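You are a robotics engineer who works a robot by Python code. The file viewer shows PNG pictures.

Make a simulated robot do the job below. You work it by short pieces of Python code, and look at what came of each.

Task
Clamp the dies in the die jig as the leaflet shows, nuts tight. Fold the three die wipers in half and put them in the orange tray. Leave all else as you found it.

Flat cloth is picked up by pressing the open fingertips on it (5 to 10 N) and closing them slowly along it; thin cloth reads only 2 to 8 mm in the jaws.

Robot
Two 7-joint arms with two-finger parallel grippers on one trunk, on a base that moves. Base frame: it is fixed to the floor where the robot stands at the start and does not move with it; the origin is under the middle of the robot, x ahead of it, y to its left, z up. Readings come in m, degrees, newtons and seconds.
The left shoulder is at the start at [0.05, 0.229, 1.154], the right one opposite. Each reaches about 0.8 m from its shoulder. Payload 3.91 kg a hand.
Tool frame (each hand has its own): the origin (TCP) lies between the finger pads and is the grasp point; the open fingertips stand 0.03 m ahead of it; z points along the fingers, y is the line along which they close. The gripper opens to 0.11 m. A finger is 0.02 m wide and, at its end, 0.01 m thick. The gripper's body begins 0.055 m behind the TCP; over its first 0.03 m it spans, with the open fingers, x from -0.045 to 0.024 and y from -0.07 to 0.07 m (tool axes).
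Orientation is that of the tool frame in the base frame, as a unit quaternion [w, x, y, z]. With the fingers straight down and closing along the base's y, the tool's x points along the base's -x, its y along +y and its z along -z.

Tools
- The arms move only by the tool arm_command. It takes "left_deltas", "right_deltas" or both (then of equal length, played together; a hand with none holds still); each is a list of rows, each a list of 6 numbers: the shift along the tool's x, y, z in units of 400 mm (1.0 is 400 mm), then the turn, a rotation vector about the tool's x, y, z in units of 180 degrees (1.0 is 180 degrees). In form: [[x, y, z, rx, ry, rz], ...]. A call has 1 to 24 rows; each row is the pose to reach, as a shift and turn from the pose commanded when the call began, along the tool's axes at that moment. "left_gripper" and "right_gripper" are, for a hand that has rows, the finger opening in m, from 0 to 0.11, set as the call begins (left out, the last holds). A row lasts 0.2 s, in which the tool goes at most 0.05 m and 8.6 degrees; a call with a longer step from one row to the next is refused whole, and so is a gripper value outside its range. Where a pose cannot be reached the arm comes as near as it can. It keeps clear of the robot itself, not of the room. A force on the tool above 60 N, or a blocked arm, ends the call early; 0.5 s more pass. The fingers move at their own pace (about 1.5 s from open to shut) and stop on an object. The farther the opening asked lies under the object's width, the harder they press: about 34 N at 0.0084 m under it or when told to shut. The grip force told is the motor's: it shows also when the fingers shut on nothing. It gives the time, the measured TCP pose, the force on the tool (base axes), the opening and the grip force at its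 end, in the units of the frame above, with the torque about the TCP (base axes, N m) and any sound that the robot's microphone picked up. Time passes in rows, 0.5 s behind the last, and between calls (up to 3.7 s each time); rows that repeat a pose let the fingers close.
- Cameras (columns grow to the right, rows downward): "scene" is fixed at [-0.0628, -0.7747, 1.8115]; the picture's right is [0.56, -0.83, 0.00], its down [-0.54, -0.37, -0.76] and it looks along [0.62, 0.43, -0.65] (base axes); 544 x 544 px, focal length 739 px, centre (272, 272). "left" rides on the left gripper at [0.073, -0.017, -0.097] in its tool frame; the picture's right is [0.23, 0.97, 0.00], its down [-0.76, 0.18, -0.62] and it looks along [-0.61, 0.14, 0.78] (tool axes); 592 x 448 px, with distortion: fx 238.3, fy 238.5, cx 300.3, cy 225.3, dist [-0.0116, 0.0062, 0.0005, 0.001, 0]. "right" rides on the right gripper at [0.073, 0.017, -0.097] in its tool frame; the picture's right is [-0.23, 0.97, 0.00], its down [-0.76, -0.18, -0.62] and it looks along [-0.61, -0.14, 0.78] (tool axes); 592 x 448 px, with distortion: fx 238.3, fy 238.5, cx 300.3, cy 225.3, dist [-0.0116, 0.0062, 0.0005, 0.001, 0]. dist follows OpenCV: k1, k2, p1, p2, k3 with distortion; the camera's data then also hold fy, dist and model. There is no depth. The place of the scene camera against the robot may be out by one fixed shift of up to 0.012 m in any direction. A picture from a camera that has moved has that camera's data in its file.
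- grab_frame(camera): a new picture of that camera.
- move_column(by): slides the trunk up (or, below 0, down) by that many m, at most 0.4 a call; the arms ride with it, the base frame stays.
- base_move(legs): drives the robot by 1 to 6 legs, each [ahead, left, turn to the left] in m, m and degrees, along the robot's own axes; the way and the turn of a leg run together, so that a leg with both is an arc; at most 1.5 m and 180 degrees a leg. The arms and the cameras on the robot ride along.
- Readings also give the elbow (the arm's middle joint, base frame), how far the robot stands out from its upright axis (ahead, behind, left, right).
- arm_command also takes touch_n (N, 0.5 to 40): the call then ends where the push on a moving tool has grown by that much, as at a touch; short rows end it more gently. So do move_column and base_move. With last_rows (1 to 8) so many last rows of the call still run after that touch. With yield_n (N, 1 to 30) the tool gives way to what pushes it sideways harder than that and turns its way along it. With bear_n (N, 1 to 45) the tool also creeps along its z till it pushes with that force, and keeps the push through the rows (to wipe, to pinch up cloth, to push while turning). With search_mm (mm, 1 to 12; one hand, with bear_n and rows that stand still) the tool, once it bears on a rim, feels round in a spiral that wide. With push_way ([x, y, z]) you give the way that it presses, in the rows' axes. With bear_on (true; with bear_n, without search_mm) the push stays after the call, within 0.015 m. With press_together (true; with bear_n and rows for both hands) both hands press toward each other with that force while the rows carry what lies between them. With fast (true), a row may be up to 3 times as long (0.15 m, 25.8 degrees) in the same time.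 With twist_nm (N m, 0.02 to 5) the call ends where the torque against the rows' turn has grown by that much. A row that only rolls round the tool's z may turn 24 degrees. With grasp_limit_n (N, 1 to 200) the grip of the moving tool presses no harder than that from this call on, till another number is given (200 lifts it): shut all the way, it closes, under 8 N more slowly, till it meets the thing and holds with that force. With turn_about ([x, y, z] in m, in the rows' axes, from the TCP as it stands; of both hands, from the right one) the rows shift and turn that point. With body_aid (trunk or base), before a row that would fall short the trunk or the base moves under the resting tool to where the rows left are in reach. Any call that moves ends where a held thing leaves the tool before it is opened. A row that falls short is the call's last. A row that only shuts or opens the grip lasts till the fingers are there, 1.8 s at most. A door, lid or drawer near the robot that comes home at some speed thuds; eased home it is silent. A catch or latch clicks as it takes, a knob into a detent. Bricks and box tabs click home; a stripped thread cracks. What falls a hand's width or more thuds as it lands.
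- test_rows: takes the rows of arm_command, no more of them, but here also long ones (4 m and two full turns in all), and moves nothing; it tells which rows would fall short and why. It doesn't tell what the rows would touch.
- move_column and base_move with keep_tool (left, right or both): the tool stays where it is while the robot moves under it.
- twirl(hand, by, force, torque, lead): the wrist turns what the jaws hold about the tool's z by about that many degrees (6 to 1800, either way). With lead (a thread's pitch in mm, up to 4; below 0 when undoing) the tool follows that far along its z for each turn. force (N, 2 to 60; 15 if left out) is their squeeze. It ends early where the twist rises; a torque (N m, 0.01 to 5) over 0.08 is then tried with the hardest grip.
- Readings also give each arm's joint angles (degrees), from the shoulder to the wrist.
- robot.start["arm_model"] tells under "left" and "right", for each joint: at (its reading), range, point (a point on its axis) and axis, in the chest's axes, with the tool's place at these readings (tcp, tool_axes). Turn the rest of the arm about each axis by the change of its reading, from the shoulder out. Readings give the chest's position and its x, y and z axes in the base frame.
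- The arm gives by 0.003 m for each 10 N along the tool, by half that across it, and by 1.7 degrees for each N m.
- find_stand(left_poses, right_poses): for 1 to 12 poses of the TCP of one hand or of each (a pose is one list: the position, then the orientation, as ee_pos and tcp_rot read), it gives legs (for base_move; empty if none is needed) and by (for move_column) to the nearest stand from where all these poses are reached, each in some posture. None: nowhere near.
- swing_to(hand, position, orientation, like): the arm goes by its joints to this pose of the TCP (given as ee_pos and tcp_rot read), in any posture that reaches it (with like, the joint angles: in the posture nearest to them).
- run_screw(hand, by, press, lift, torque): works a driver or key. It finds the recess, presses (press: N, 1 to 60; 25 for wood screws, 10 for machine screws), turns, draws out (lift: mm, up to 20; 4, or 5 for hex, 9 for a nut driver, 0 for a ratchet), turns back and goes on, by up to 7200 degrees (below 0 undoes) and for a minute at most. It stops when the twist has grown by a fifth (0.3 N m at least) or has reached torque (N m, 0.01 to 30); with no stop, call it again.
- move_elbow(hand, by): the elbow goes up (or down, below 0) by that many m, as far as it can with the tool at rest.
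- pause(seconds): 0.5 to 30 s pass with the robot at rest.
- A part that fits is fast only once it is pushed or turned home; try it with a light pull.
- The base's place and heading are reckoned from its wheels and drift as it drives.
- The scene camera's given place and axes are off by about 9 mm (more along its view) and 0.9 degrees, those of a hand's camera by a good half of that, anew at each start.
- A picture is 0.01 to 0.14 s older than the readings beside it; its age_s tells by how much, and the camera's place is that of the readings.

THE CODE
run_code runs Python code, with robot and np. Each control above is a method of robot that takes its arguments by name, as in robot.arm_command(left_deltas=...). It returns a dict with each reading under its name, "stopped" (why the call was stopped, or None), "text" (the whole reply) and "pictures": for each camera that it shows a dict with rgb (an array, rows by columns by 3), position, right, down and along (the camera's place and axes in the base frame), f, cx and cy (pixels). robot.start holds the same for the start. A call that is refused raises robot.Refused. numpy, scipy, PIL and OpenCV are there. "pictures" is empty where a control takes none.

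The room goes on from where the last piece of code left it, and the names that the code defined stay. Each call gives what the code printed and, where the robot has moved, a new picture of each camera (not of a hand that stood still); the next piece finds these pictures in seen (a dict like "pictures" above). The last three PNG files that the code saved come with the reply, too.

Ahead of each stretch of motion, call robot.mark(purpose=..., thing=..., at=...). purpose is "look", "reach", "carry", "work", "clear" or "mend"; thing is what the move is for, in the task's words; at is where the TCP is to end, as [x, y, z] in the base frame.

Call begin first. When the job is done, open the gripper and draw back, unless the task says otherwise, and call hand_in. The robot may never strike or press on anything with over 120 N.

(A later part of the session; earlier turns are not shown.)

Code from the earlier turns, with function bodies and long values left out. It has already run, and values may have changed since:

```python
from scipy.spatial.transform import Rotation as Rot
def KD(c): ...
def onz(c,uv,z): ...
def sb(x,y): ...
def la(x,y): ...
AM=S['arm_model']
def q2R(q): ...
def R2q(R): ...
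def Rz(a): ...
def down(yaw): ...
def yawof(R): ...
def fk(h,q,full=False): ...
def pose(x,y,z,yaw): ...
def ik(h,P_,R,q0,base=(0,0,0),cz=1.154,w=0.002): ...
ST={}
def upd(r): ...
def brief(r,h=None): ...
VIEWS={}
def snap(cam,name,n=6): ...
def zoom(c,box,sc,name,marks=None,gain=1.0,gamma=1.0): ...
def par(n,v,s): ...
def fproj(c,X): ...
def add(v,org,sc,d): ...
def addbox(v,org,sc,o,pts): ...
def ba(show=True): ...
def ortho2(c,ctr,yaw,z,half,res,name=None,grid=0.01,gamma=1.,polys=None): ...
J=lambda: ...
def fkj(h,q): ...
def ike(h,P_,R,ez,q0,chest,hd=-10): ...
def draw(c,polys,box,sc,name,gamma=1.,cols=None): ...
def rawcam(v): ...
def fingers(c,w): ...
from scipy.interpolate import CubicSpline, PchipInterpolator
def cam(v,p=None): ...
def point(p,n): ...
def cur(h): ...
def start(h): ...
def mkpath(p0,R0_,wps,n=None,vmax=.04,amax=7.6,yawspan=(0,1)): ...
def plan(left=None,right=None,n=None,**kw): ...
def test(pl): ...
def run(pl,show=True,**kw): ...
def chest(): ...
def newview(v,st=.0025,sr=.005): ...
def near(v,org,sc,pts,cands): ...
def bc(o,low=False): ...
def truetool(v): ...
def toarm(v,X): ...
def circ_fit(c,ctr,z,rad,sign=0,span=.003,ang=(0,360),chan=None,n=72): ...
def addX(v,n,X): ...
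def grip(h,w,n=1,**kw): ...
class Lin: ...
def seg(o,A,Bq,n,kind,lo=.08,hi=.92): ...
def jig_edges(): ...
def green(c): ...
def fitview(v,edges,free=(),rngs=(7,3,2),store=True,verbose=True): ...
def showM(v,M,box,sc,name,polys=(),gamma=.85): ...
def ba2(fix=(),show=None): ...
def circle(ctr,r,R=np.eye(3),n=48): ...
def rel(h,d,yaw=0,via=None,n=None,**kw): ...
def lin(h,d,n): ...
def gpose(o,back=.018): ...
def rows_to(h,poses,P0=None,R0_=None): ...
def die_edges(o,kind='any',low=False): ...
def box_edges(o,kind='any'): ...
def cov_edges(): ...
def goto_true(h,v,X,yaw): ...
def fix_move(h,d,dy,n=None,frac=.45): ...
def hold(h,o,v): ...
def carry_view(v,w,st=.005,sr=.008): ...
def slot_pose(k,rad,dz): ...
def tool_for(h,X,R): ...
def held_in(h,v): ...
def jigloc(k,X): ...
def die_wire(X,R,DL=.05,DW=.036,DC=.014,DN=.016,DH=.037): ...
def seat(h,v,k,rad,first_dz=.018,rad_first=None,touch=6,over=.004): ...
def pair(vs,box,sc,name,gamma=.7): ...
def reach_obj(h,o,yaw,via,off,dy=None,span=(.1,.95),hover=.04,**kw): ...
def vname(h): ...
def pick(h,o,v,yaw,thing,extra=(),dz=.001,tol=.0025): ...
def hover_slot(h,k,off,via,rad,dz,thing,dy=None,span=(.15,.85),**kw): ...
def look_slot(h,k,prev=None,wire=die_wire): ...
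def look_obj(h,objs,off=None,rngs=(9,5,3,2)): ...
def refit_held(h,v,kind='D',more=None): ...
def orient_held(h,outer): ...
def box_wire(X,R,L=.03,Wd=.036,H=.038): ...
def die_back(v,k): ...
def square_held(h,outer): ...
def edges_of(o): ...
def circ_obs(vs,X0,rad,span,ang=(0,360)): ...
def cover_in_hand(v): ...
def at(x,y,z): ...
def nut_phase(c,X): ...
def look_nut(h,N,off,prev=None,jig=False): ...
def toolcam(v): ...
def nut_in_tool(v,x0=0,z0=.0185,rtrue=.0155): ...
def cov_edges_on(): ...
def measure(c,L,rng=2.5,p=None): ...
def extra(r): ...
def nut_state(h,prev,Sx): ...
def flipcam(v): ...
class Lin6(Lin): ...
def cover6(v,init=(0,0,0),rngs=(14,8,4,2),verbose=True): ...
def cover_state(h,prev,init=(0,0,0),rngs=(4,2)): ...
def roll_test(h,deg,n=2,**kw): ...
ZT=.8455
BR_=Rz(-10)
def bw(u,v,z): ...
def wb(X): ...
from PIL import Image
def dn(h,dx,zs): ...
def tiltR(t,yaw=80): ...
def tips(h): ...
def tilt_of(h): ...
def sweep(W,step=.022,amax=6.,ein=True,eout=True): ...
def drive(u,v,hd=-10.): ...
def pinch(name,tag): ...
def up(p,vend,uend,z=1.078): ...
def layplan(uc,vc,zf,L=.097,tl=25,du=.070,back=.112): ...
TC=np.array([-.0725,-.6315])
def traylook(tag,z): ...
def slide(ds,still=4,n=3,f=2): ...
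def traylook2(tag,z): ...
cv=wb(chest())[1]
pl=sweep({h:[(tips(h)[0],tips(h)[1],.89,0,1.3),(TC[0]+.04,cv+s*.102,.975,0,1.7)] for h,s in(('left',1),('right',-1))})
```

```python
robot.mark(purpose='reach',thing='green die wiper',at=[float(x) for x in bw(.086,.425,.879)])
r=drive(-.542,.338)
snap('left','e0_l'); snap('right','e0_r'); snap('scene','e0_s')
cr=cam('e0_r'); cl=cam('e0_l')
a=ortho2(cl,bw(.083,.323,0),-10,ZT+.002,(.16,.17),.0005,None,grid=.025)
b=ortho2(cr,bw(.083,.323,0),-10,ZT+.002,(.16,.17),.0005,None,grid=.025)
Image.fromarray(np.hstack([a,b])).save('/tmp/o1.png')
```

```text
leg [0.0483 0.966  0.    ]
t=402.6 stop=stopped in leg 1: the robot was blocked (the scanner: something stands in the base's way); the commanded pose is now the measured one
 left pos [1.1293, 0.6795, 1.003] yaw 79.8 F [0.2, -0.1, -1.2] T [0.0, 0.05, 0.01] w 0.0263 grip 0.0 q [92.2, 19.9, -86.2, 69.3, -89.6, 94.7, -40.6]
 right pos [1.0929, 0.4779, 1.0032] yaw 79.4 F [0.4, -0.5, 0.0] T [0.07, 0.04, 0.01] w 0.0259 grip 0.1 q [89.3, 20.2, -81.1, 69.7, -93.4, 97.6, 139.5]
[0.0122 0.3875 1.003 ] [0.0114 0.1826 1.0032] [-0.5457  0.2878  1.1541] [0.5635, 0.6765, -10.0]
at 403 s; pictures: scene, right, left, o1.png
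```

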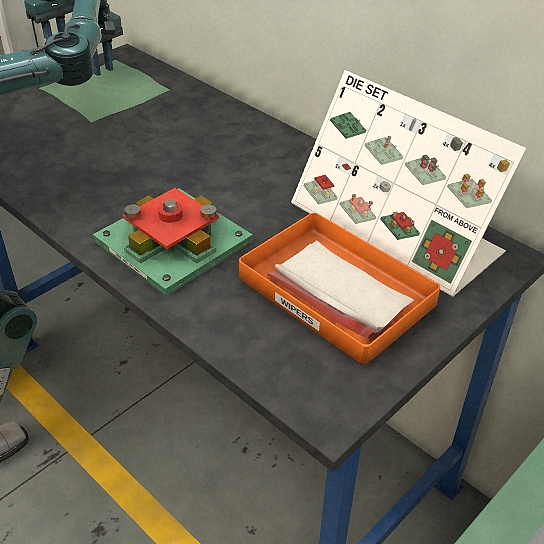

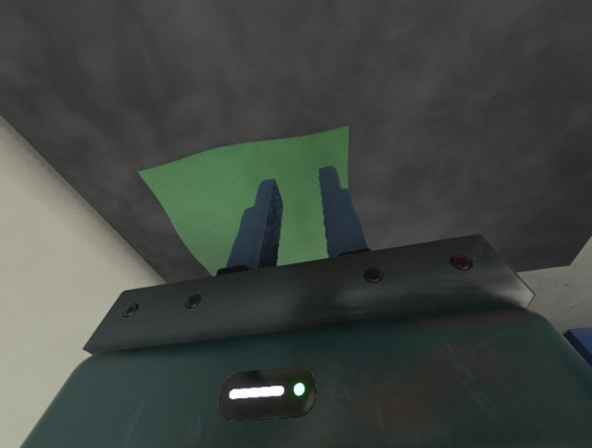

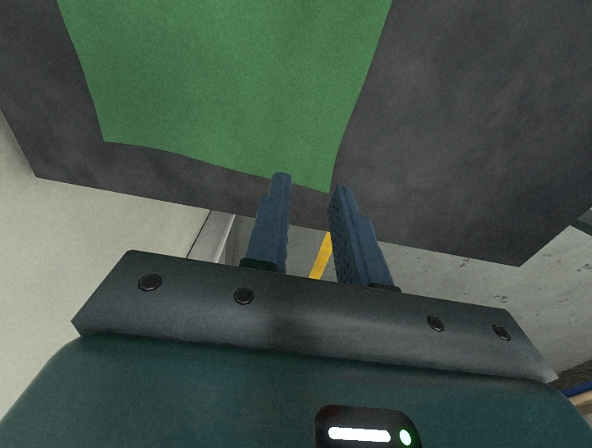

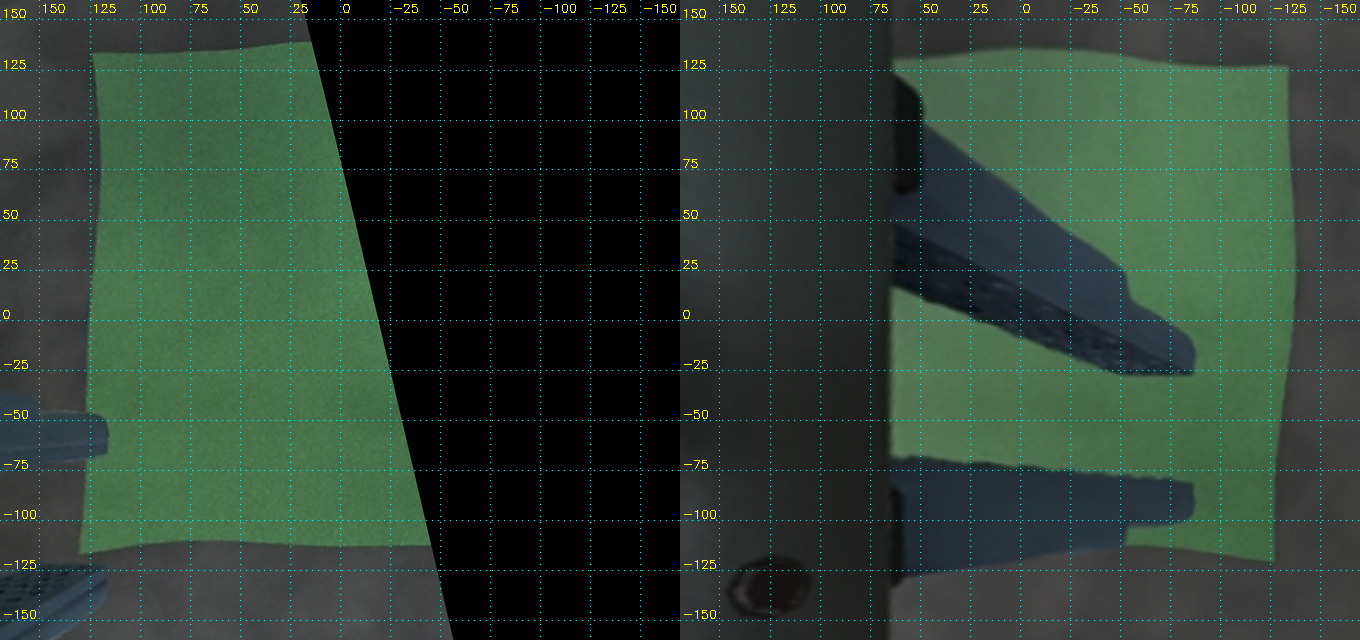

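```python
print(ST['stands out'])
for ol,orr in ((.008,.006),(.004,.003)):
    PL=np.array([.0912+ol,.426,.876]); PR=np.array([.0862+orr,.217,.875])
    pl=plan(left=dict(p=[bw(PL[0]-.015,PL[1]-.004,.93),bw(*PL)],R=down(78.5)),right=dict(p=[bw(PR[0]-.015,PR[1]-.004,.93),bw(*PR)],R=down(78.5)))
    t=test(pl)
    for h,P,q0 in (('left',PL,[80,15,-90,50,-96,84,-45]),('right',PR,[80,15,-90,50,-96,84,135])):
        q,e,el=ike(h,bw(*P),down(78.5),1.10,q0,chest()); print(h,q.round(0),round(e,4))
for e4 in (2,10,15,20,25,30,40):
    a,b,pts,ax=fkj('right',[80,0,-90,e4,-90,85,120]); print(e4,np.linalg.norm(pts[5]-pts[1]).round(4))
```

```text
[0.61, 0.3, 0.38, 0.39]
6 rows: right hand would fall short: row 6 (row 6: joint 4 at its end (1 is at the shoulder); short by 0.011 m and 0.0 degrees; the last pose is in reach with the trunk moved by -0.05 m; with body_aid the robot looks for a place from which the rows are in reach)
left [  79.    0.  -74.   19. -109.   85.  -74.] 0.0
right [  74.  -14.  -11.   14. -173.   89.  108.] 0.0037
6 rows: every row is in reach
left [  79.    3.  -80.   25. -103.   84.  -70.] 0.0
right [  77.  -12.  -36.   10. -148.   86.  109.] 0.0008
2 0.6106
10 0.6112
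15 0.61
20 0.6077
25 0.6042
30 0.5996
40 0.5869
at 403 s; pictures: scene
```

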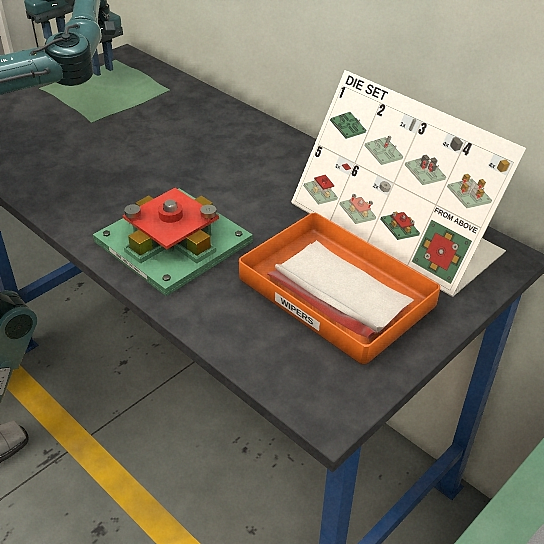

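```python
cs=cam('e0_s')
zoom(VIEWS['e0_s'],(0,220,140,500),4,'/tmp/z.png',gamma=.7)
for nm,uv,z in [('toe',(28,436),.03),('toe',(24,450),.02),('knee',(34,322),.5),('knee',(34,322),.55),('legfoot',(30,347),.005)]:
    print(nm,(wb(onz(cs,np.array(uv),z))).round(3),(wb(onz(cs,np.array(uv),z))-wb(chest())).round(3))
Image.fromarray(np.hstack([VIEWS['d0_l']['rgb'][:,400:],VIEWS['d0_r']['rgb'][:,400:],VIEWS['e0_l']['rgb'][:,400:]])).resize((1152,896)).save('/tmp/p.png')
q=lambda P:[float(x) for x in P]+[float(x) for x in R2q(down(78.5))]
print(robot.find_stand(left_poses=[q(bw(.0992,.426,.874))],right_poses=[q(bw(.094,.217,.873))])['text'])
```

```text
toe [-0.475  0.129  0.03 ] [ 0.071 -0.159 -1.124]
toe [-0.507  0.103  0.02 ] [ 0.039 -0.185 -1.134]
knee [-0.396  0.049  0.5  ] [ 0.15  -0.239 -0.654]
knee [-0.415 -0.001  0.55 ] [ 0.13  -0.289 -0.604]
legfoot [-0.273  0.451  0.005] [ 0.272  0.164 -1.149]
legs: [[0.525, 0.525, 0.0], [0.0, 0.0, -60.0]]
by: -0.1
at 403 s; pictures: scene, z.png, p.png
```

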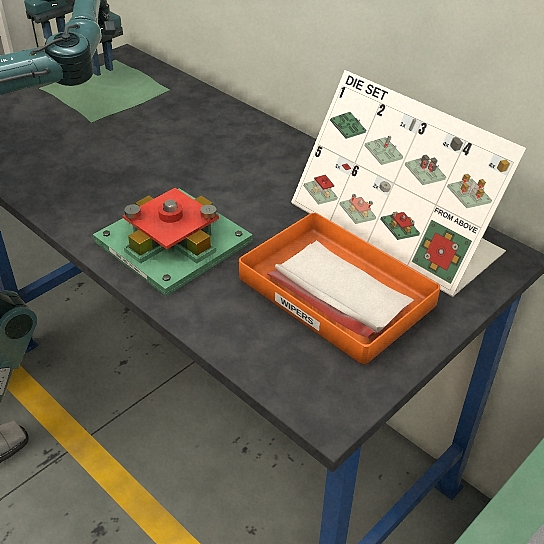

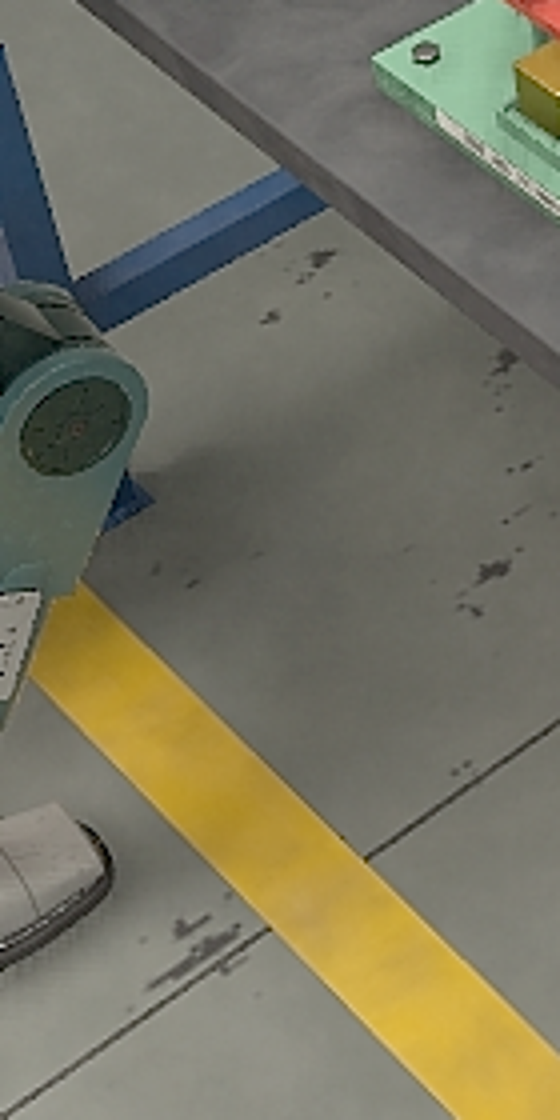

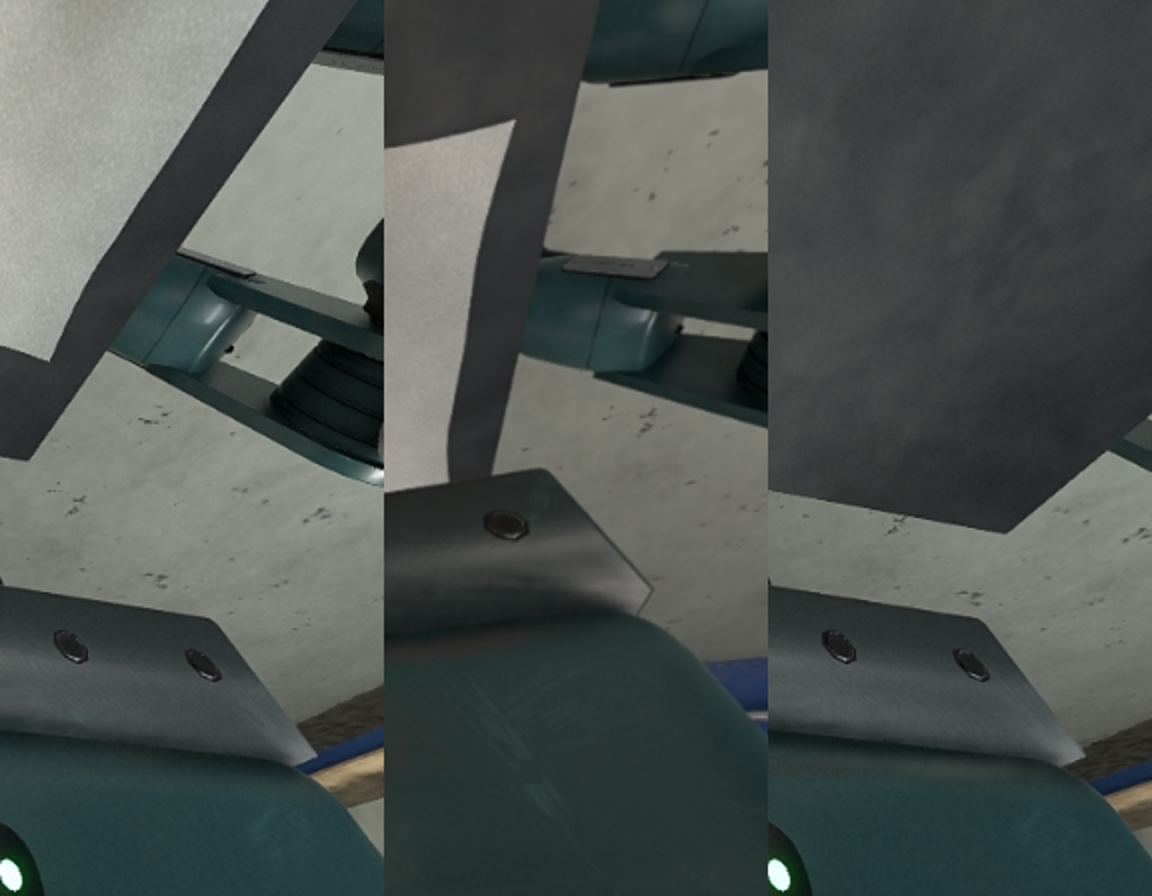

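```python
LEAN={'left':-8.,'right':8.}
def leanR(h,t=0,yaw=80,lean=None):
    l=LEAN[h] if lean is None else lean
    return BR_@Rot.from_rotvec([0,-np.radians(t),0]).as_matrix()@Rot.from_rotvec([np.radians(l),0,0]).as_matrix()@BR_.T@down(yaw)
TL=np.array([.0912+.008,.424,.8575]); TR=np.array([.0862+.005,.218,.8565])
RL=leanR('left',0,78.5); RR=leanR('right',0,78.5)
PL=bw(*TL)-.03*RL[:,2]; PR=bw(*TR)-.03*RR[:,2]
for h,P,R,q0 in (('left',PL,RL,[80,15,-90,50,-96,84,-45]),('right',PR,RR,[80,15,-90,50,-96,84,135])):
    q,e,el=ike(h,P-[0,0,.010],R,1.10,q0,chest()); print(h,q.round(0),round(e,4))
pl0=plan(left=dict(p=[PL+BR_@[-.012,-.003,.04],PL-[0,0,.012]],R=RL),right=dict(p=[PR+BR_@[-.012,-.003,.04],PR-[0,0,.012]],R=RR))
t=test(pl0)
pl=plan(left=dict(p=[PL+BR_@[-.012,-.003,.04],PL],R=RL),right=dict(p=[PR+BR_@[-.012,-.003,.04],PR],R=RR),vmax=.03)
t=test(pl)
```

```text
left [ 79.   6. -79.  24. -95.  82. -74.] 0.0
right [ 79.  -2. -78.  21. -98.  81. 113.] 0.0
6 rows: every row is in reach
7 rows: every row is in reach
at 403 s; pictures: scene
```

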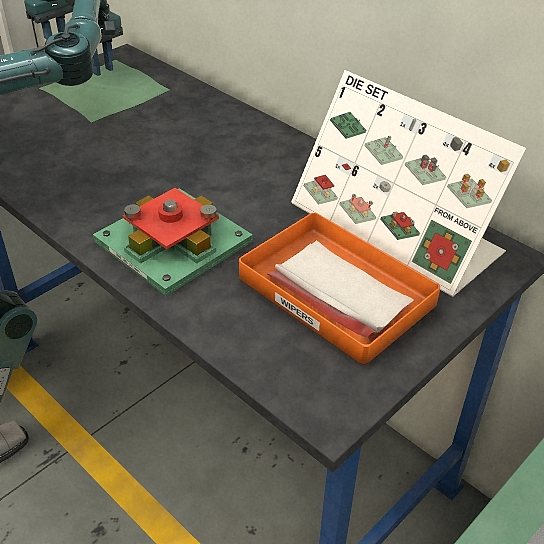

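```python
r=run(pl,left_gripper=.05,right_gripper=.05); print(chest(),ST['left_elbow'],ST['right_elbow'])
snap('left','e1_l'); snap('right','e1_r')
cl=cam('e1_l'); cr=cam('e1_r')
tp=lambda h: cur(h)[0]+.03*cur(h)[1][:,2]
a=ortho2(cl,tp('left'),-10,ZT+.002,(.15,.14),.0005,None,grid=.025)
b=ortho2(cr,tp('right'),-10,ZT+.002,(.15,.14),.0005,None,grid=.025)
Image.fromarray(np.hstack([a,b])).save('/tmp/o1.png')
for h in('left','right'): print(h,wb(tp(h)),(BR_.T@cur(h)[1]).round(3))
```

```text
t=404.5 stop=None
 left pos [1.2217, 0.7045, 0.8867] yaw 78.4 F [0.2, 0.1, -0.9] T [-0.03, 0.05, 0.0] w 0.0504 grip 0.2 q [81.2, 7.3, -85.1, 26.8, -89.6, 81.2, -73.0]
t=404.5 stop=None
 right pos [1.1765, 0.4948, 0.8861] yaw 78.7 F [1.0, -0.5, -0.1] T [0.04, 0.13, 0.04] w 0.0500 grip 0.1 q [80.6, -1.9, -81.3, 21.6, -94.7, 81.7, 113.7]
[0.5626 0.6783 1.1542] [0.9568, 0.8609, 1.109] [0.8781, 0.42, 1.107]
left [0.0989 0.4239 0.857 ] [[-0.027 -1.     0.002]
 [-0.99   0.027 -0.141]
 [ 0.141 -0.006 -0.99 ]]
right [0.0907 0.2178 0.8564] [[-0.022 -1.    -0.003]
 [-0.991  0.021  0.134]
 [-0.134  0.006 -0.991]]
at 404 s; pictures: scene, right, left, o1.png
```

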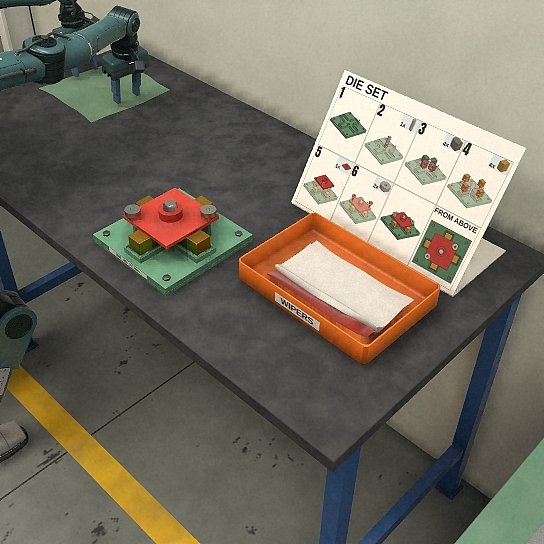

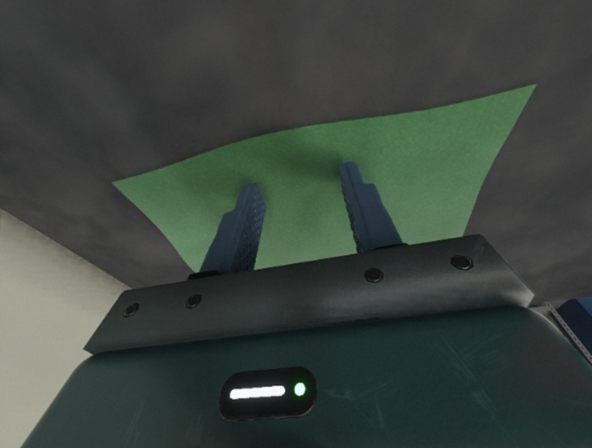

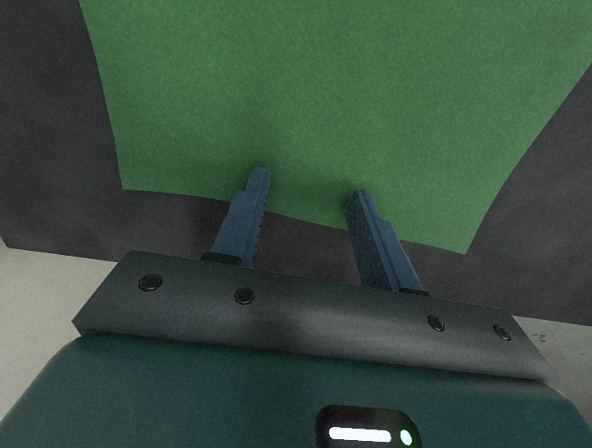

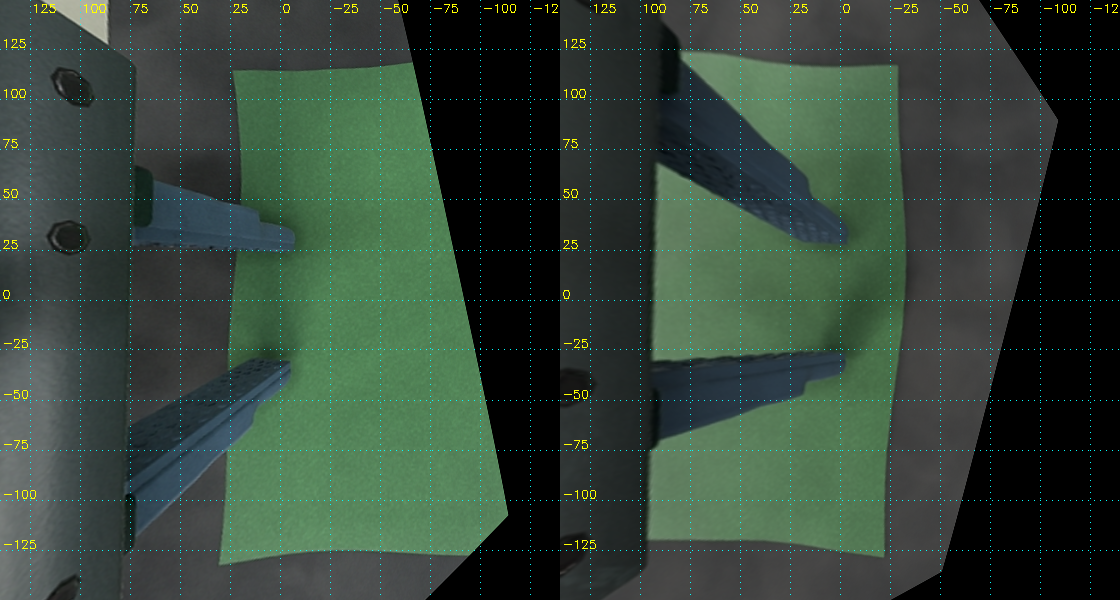

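```python
pinch('green die wiper','e2'); print(chest())
```

```text
t=405.7 stop=None
 left pos [1.2214, 0.7034, 0.8776] yaw 78.4 F [2.0, 1.2, 7.7] T [0.09, 0.2, -0.05] w 0.0500 grip 0.1 q [80.4, 5.7, -85.2, 23.8, -89.8, 80.4, -74.4]
 right pos [1.1768, 0.4957, 0.8776] yaw 78.8 F [1.7, -2.8, 6.7] T [-0.06, 0.19, 0.08] w 0.0497 grip 0.0 q [80.0, -4.4, -81.3, 16.8, -94.7, 80.7, 111.2]
t=411.5 stop=None
 left pos [1.2218, 0.7024, 0.8775] yaw 78.5 F [0.4, 0.1, 7.1] T [0.03, 0.06, -0.01] w 0.0047 grip 3.9 q [80.4, 5.8, -85.2, 24.0, -89.8, 80.2, -74.2]
 right pos [1.1772, 0.4967, 0.8773] yaw 78.6 F [0.8, -0.8, 6.9] T [-0.02, 0.08, -0.01] w 0.0061 grip 18.7 q [80.0, -4.2, -81.2, 17.1, -94.5, 80.5, 111.5]
[0.5611 0.6782 1.1543]
at 412 s; pictures: scene, right, left, o1.png, p.png
```

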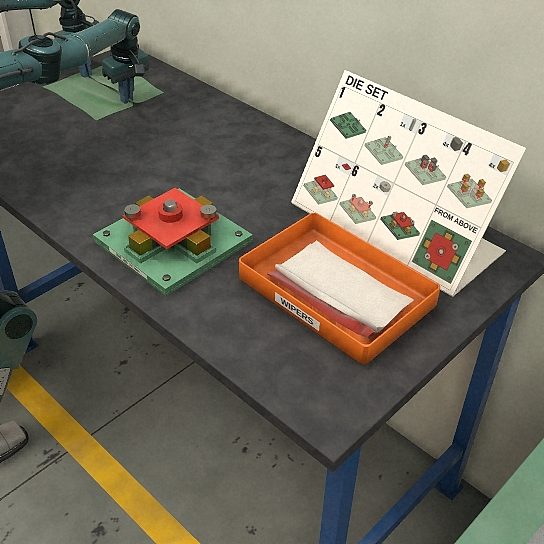

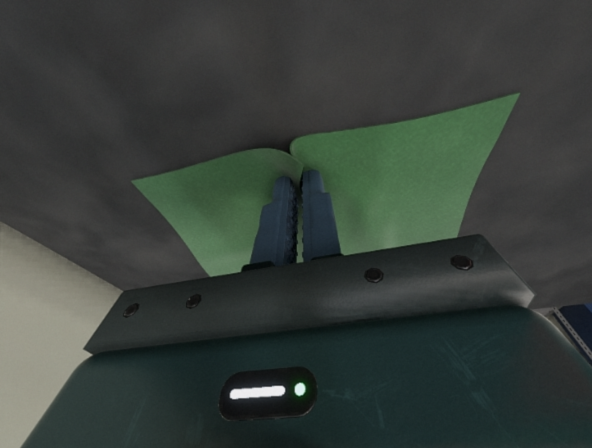

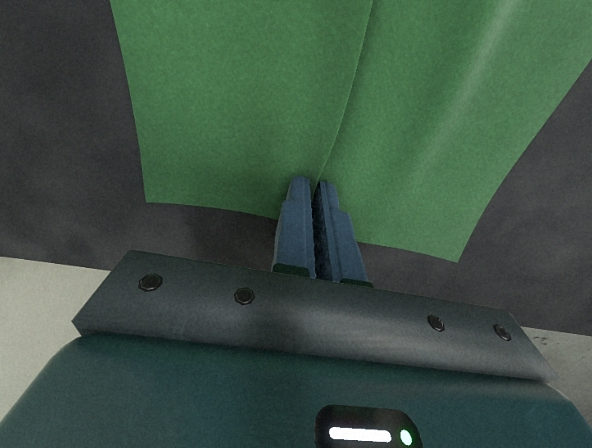

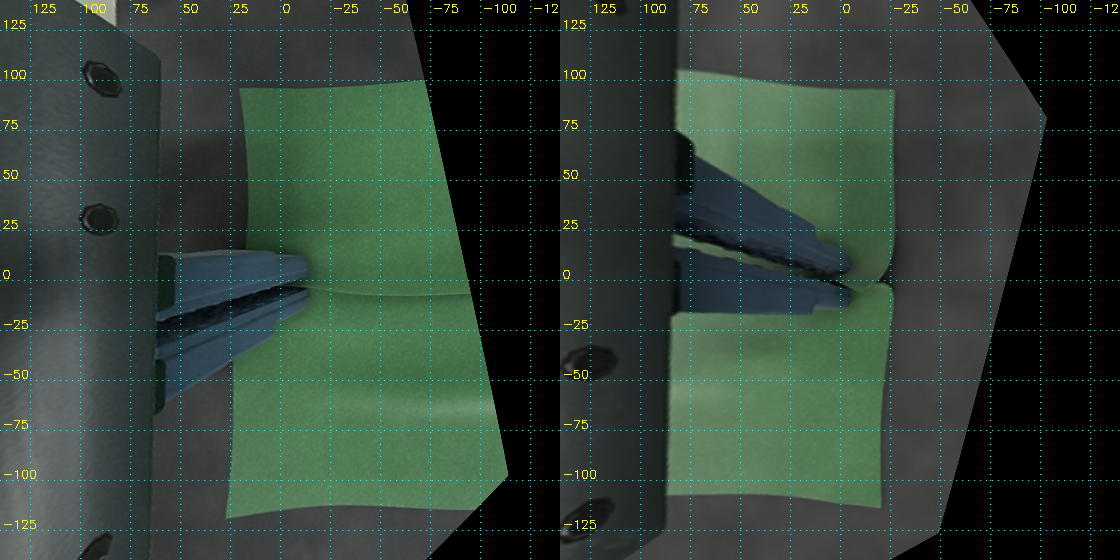

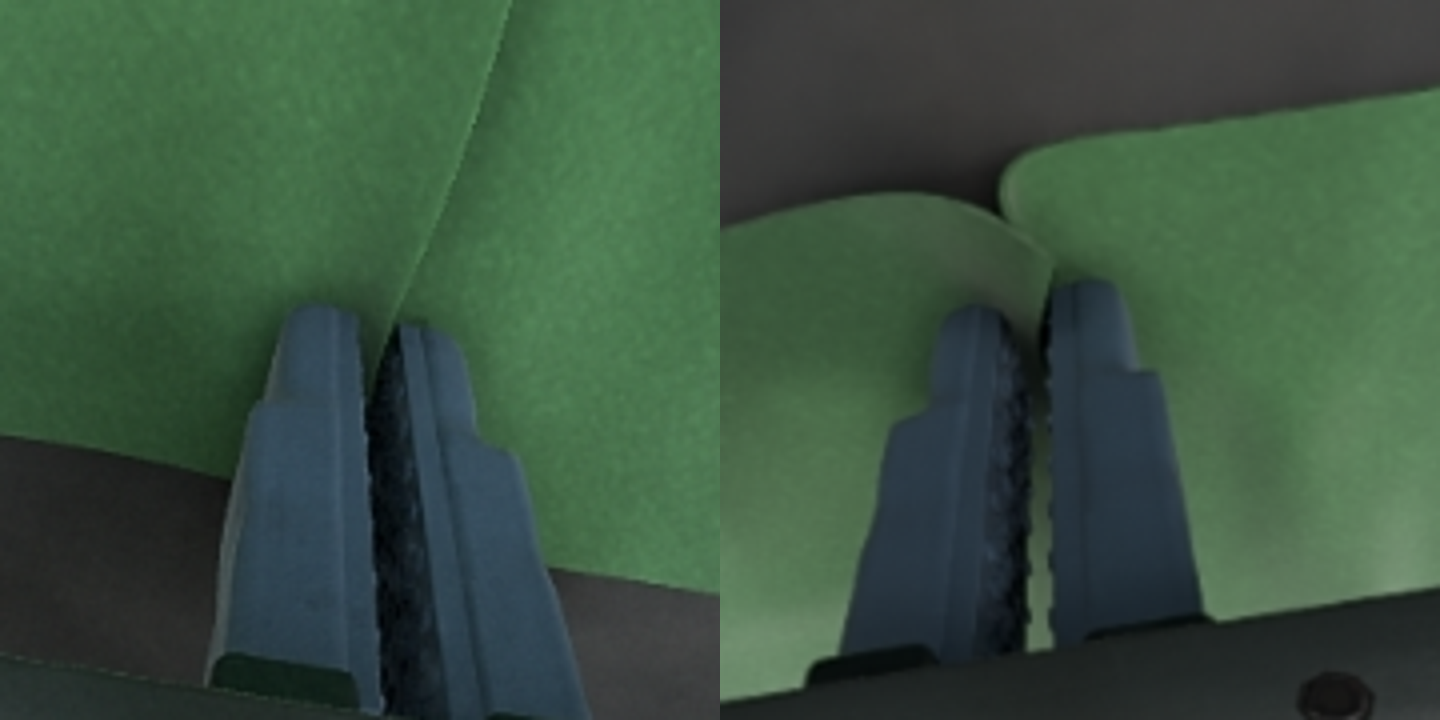

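```python
def sweep(W,step=.022,amax=6.,ein=True,eout=True,lean1=None):
    sp={}
    for h,w in W.items():
        sp[h]=np.array([list(tips(h))+[tilt_of(h),w[0][4]]]+[list(x) for x in w],float)
    A=np.mean(list(sp.values()),0); d=np.r_[0,np.cumsum(np.maximum(np.linalg.norm(np.diff(A[:,:3],axis=0),axis=1),1e-4))]; d/=d[-1]
    u=np.linspace(0,1,500); F={h:PchipInterpolator(d,sp[h]) for h in sp}
    c=np.max([np.maximum(np.linalg.norm(np.diff(F[h](u)[:,:3],axis=0),axis=1)/(step*F[h](u)[1:,4]),np.abs(np.diff(F[h](u)[:,3]))/amax) for h in sp],0)
    c=np.r_[0,np.cumsum(c+1e-9)]; N=1
    def ease(N):
        v=np.ones(N)
        if N>=4 and ein: v[0]=.5
        if N>=4 and eout: v[-1]=.35; v[-2]=.75
        return v
    while ease(N).sum()<c[-1]: N+=1
    t=np.cumsum(ease(N)); uu=np.interp(t/t[-1]*c[-1],c,u); out={}
    for h in sp:
        out[h]=[]
        for s,x in zip(uu,F[h](uu)):
            l=LEAN[h] if lean1 is None else LEAN[h]+(lean1-LEAN[h])*np.clip((s-.25)/.75,0,1)
            R=leanR(h,x[3],80,l); out[h].append((bw(*x[:3])-.03*R[:,2],R))
    return out
tl,tr=tips('left'),tips('right'); cv=wb(chest())[1]; half=np.linalg.norm((tl-tr)[:2])/2; print(tl,tr,half)
W={h:[(p[0]-.004,p[1],.90,0,1.1),(p[0]-.018,p[1]-.006,.975,0,1.2),(.034,cv+s*half,1.046,0,1.3)] for h,p,s in(('left',tl,1),('right',tr,-1))}
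pl=sweep(W); t=test(pl)
if 'every row' in t:
    robot.mark(purpose='carry',thing='green die wiper',at=[float(x) for x in bw(-.125,-0.526,.90)])
    r=run(pl)
    snap('scene','e3_s'); snap('left','e3_l'); snap('right','e3_r')
    pair([VIEWS['e3_l'],VIEWS['e3_r']],(220,20,400,200),4,'/tmp/p.png',gamma=.8)
```

```text
[0.0995 0.4219 0.8478] [0.0912 0.2199 0.8476] 0.10108937566857062
10 rows: every row is in reach
  left off by [ 0.0002  0.0003 -0.004 ]
  right off by [ 0.0002 -0.0002 -0.0043]
t=414.0 stop=None
 left pos [1.1519, 0.6813, 1.0717] yaw 80.0 F [-0.3, -2.3, -1.5] T [-0.11, 0.04, -0.01] w 0.0022 grip 34.3 q [96.6, 18.7, -80.6, 59.4, -84.1, 97.9, -47.7]
t=414.0 stop=None
 right pos [1.1153, 0.4734, 1.0714] yaw 79.7 F [1.3, 2.3, -0.1] T [0.07, 0.09, 0.02] w 0.0022 grip 6.2 q [94.3, 18.4, -76.1, 59.8, -88.0, 99.7, 132.9]
at 415 s; pictures: scene, right, left, p.png
```

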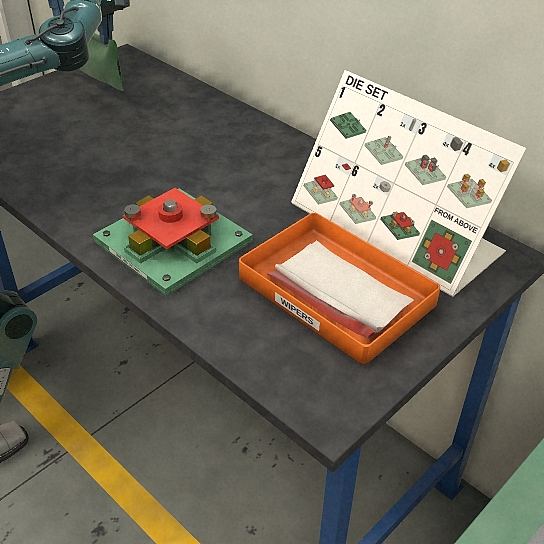

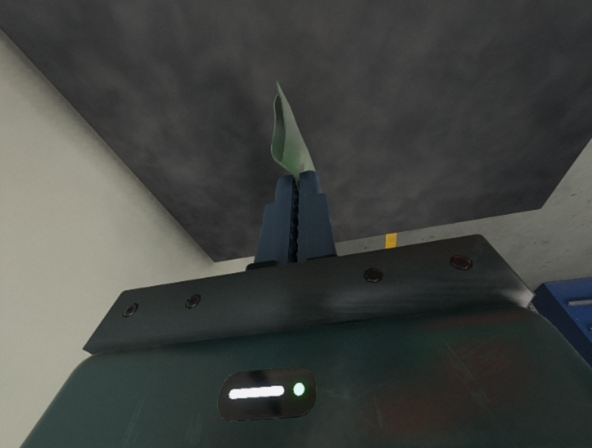

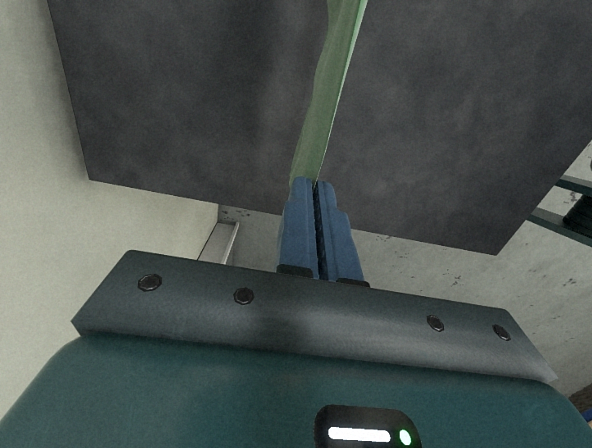

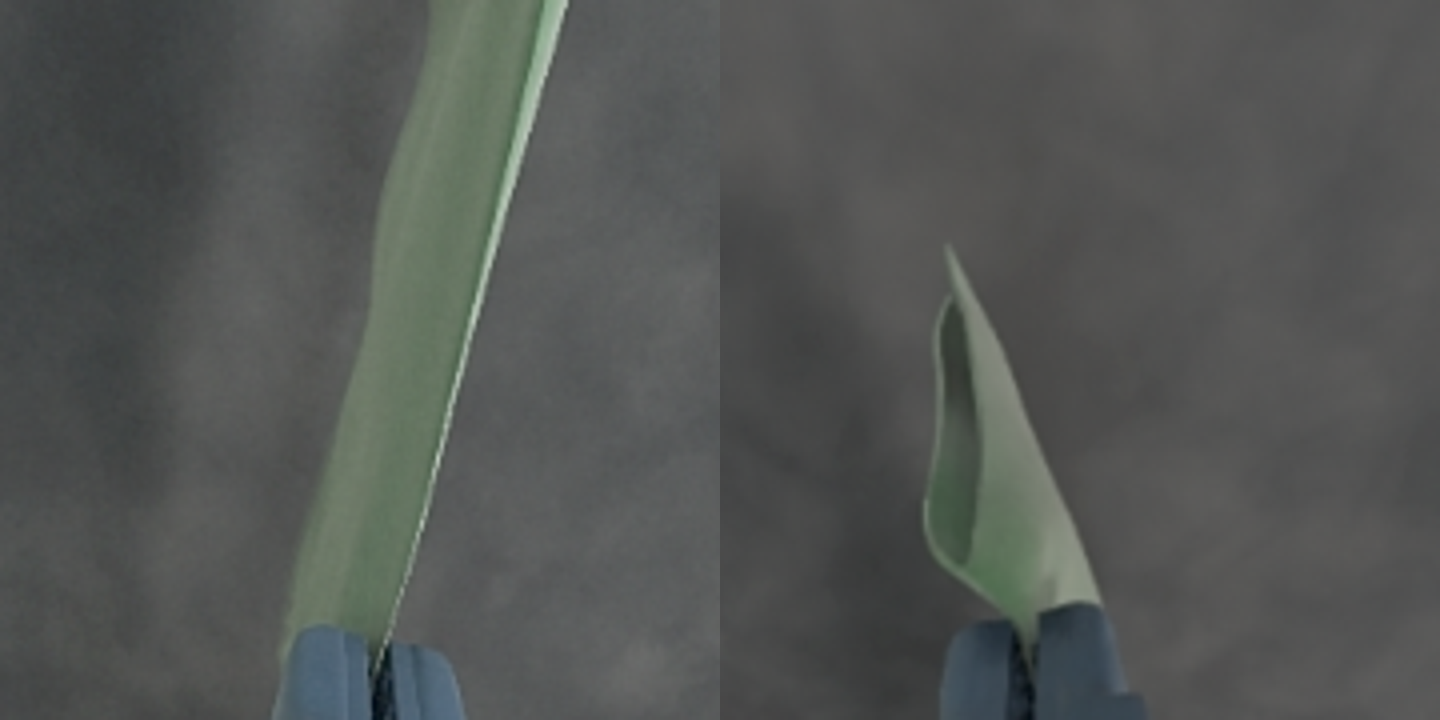

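```python
r=drive(-.600,-.645)
snap('left','e4_l'); snap('right','e4_r'); snap('scene','e4_s')
cs=cam('e4_s'); cr=cam('e4_r'); cl=cam('e4_l')
a=ortho2(cl,bw(TC[0],TC[1],0),-10,.896,(.16,.22),.0007,None,grid=.05)
b=ortho2(cr,bw(TC[0],TC[1],0),-10,.896,(.16,.22),.0007,None,grid=.05)
Image.fromarray(np.hstack([a,b])).save('/tmp/o1.png')
zoom(VIEWS['e4_s'],(295,155,445,275),7,'/tmp/z2.png',gamma=1)
```

```text
leg [-0.0544 -0.9325  0.    ]
t=423.5 stop=None
 left pos [0.9355, -0.2256, 1.0715] yaw 79.9 F [-0.2, -2.1, -1.0] T [-0.1, 0.04, -0.01] w 0.0022 grip 34.0 q [96.6, 18.6, -80.6, 59.2, -84.1, 97.9, -47.8]
 right pos [0.898, -0.4329, 1.0715] yaw 79.6 F [0.9, 2.0, 0.2] T [0.07, 0.04, 0.02] w 0.0022 grip 6.0 q [94.4, 18.4, -76.1, 59.7, -87.9, 99.8, 132.9]
[-0.0215 -0.5375  1.0715] [-0.0224 -0.7482  1.0715] [-0.6023 -0.642   1.154 ] [0.342, -0.2299, -9.6]
at 424 s; pictures: scene, right, left, o1.png, z2.png
```

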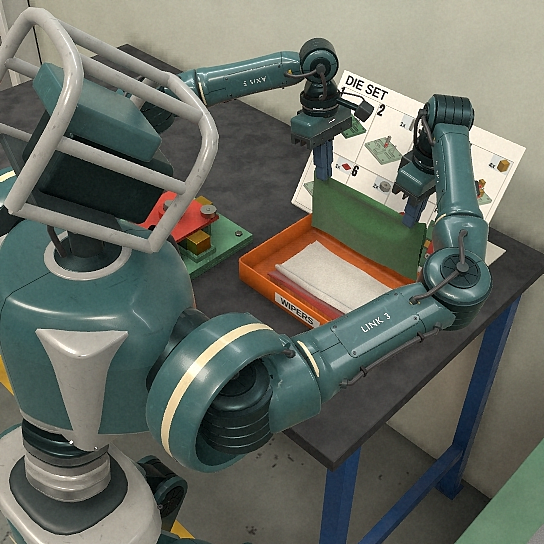

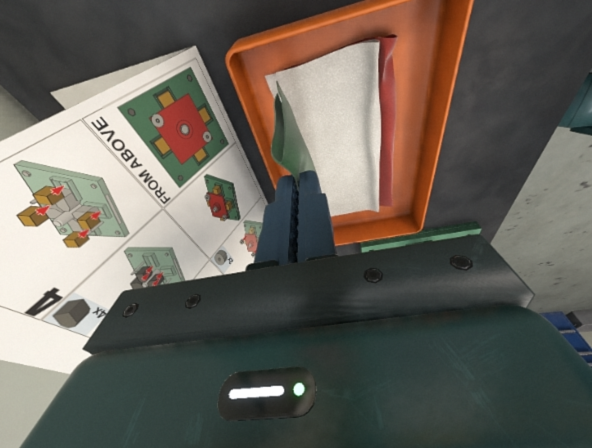

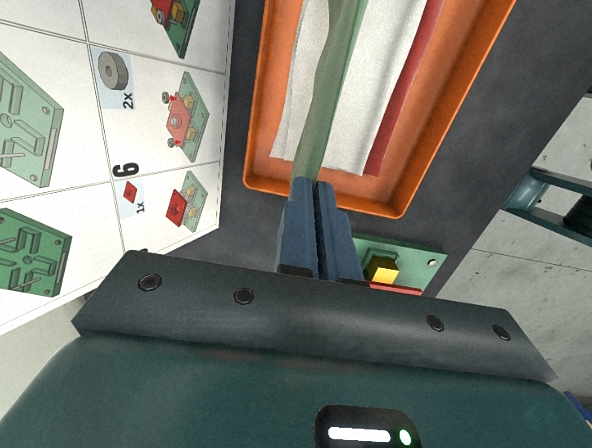

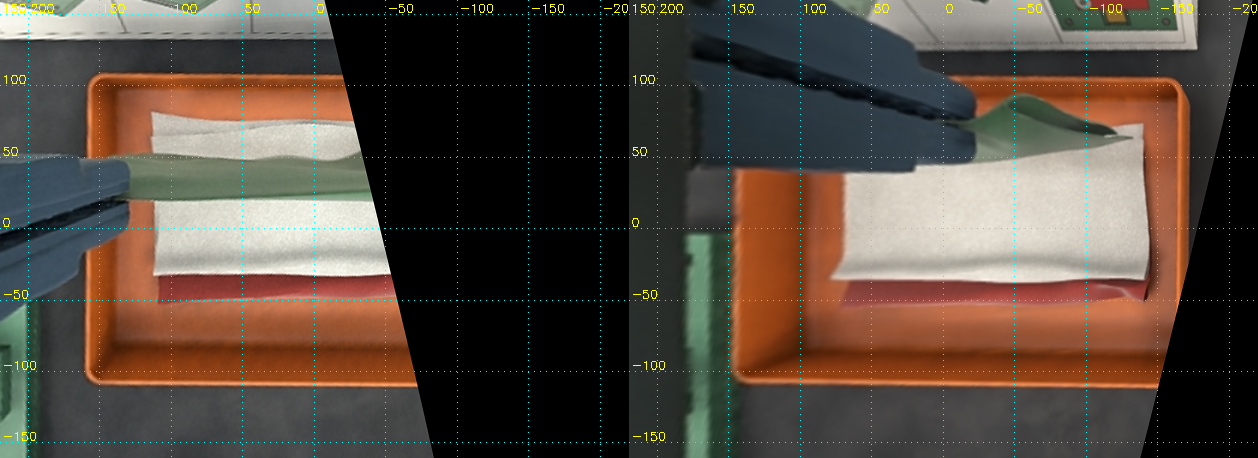

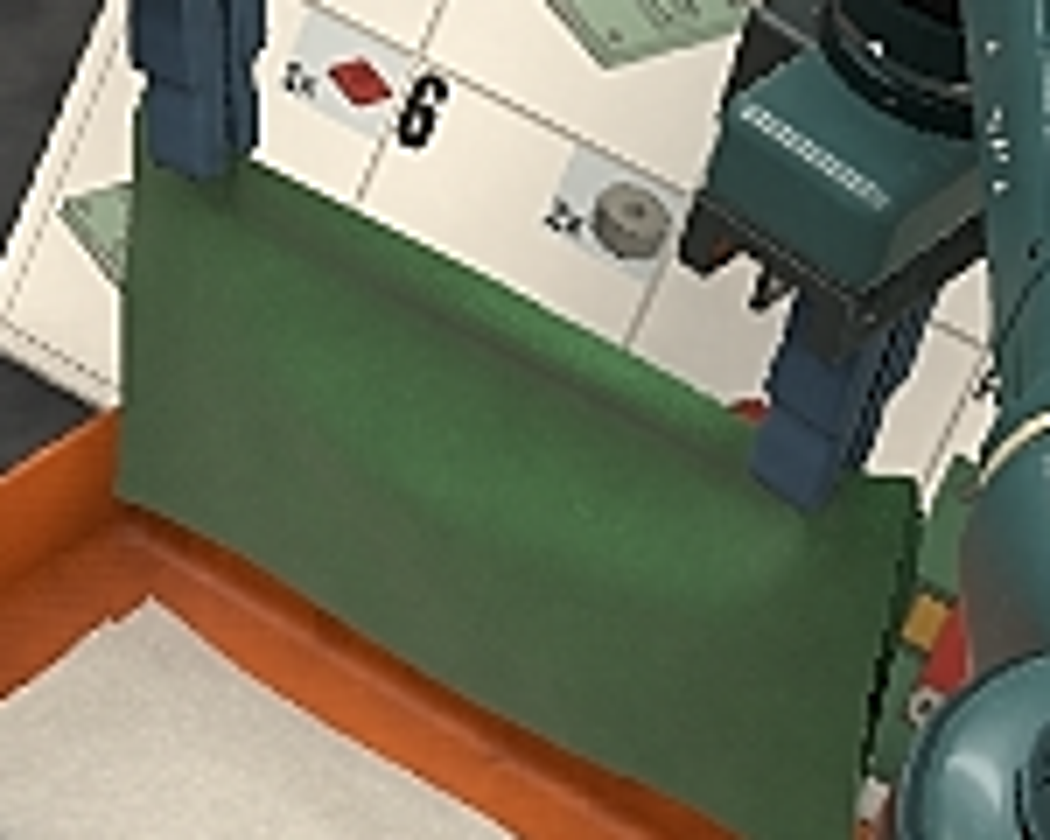

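```python
TC=np.array([-.0735,-.634])
def layplan(uc,vc,zf,zend,L=.116,tl=25,du=.068,back=.112,half=.0998):
    u0=uc+du; z0=zf+L+.003; D=z0-zend; k=D/.089; m=back/.111
    prof=[(0.002,.028,0,1.5),(-.004,.004,1,1.1),(-.027*m,-.011,5,1),(-.052*m,-.029*(1+k)/2,11,1),(-.077*m,-.052*(1+2*k)/3,17,1),(-.099*m,-.075*k,22,1),(-.111*m,-D,tl,.8)]
    return sweep({h:[(u0+a,vc+s*half,z0+b,t,k) for a,b,t,k in prof] for h,s in(('left',1),('right',-1))})
pl=layplan(TC[0],TC[1],.8565,.878)
for p,R in pl['right']: print((wb(p+.03*R[:,2])-[TC[0],TC[1],0]).round(3))
t=test(pl)
if 'every row' in t:
    robot.mark(purpose='carry',thing='green die wiper',at=[float(x) for x in pl['left'][-1][0]])
    r=run(pl); traylook('e5',ZT+.014)
```

```text
[ 0.061 -0.105  1.031]
[ 0.07  -0.1    1.002]
[ 0.062 -0.1    0.977]
[ 0.044 -0.1    0.966]
[ 0.027 -0.1    0.954]
[ 0.011 -0.1    0.941]
[-0.004 -0.1    0.926]
[-0.018 -0.1    0.911]
[-0.031 -0.1    0.895]
[-0.04  -0.1    0.883]
[-0.044 -0.1    0.878]
11 rows: every row is in reach
t=426.6 stop=None
 left pos [0.8298, -0.1987, 0.9048] yaw 76.4 F [0.1, -0.8, -1.2] T [-0.04, 0.01, -0.02] w 0.0022 grip 33.9 q [78.7, 41.8, -91.8, 114.6, -123.7, 70.8, -13.5]
t=426.6 stop=None
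 right pos [0.7936, -0.4034, 0.9051] yaw 83.6 F [1.0, -0.9, -0.3] T [0.2, 0.1, 0.1] w 0.0025 grip 6.2 q [74.8, 38.5, -87.3, 113.4, -125.6, 74.4, 166.1]
at 427 s; pictures: scene, right, left, o1.png, z.png
```

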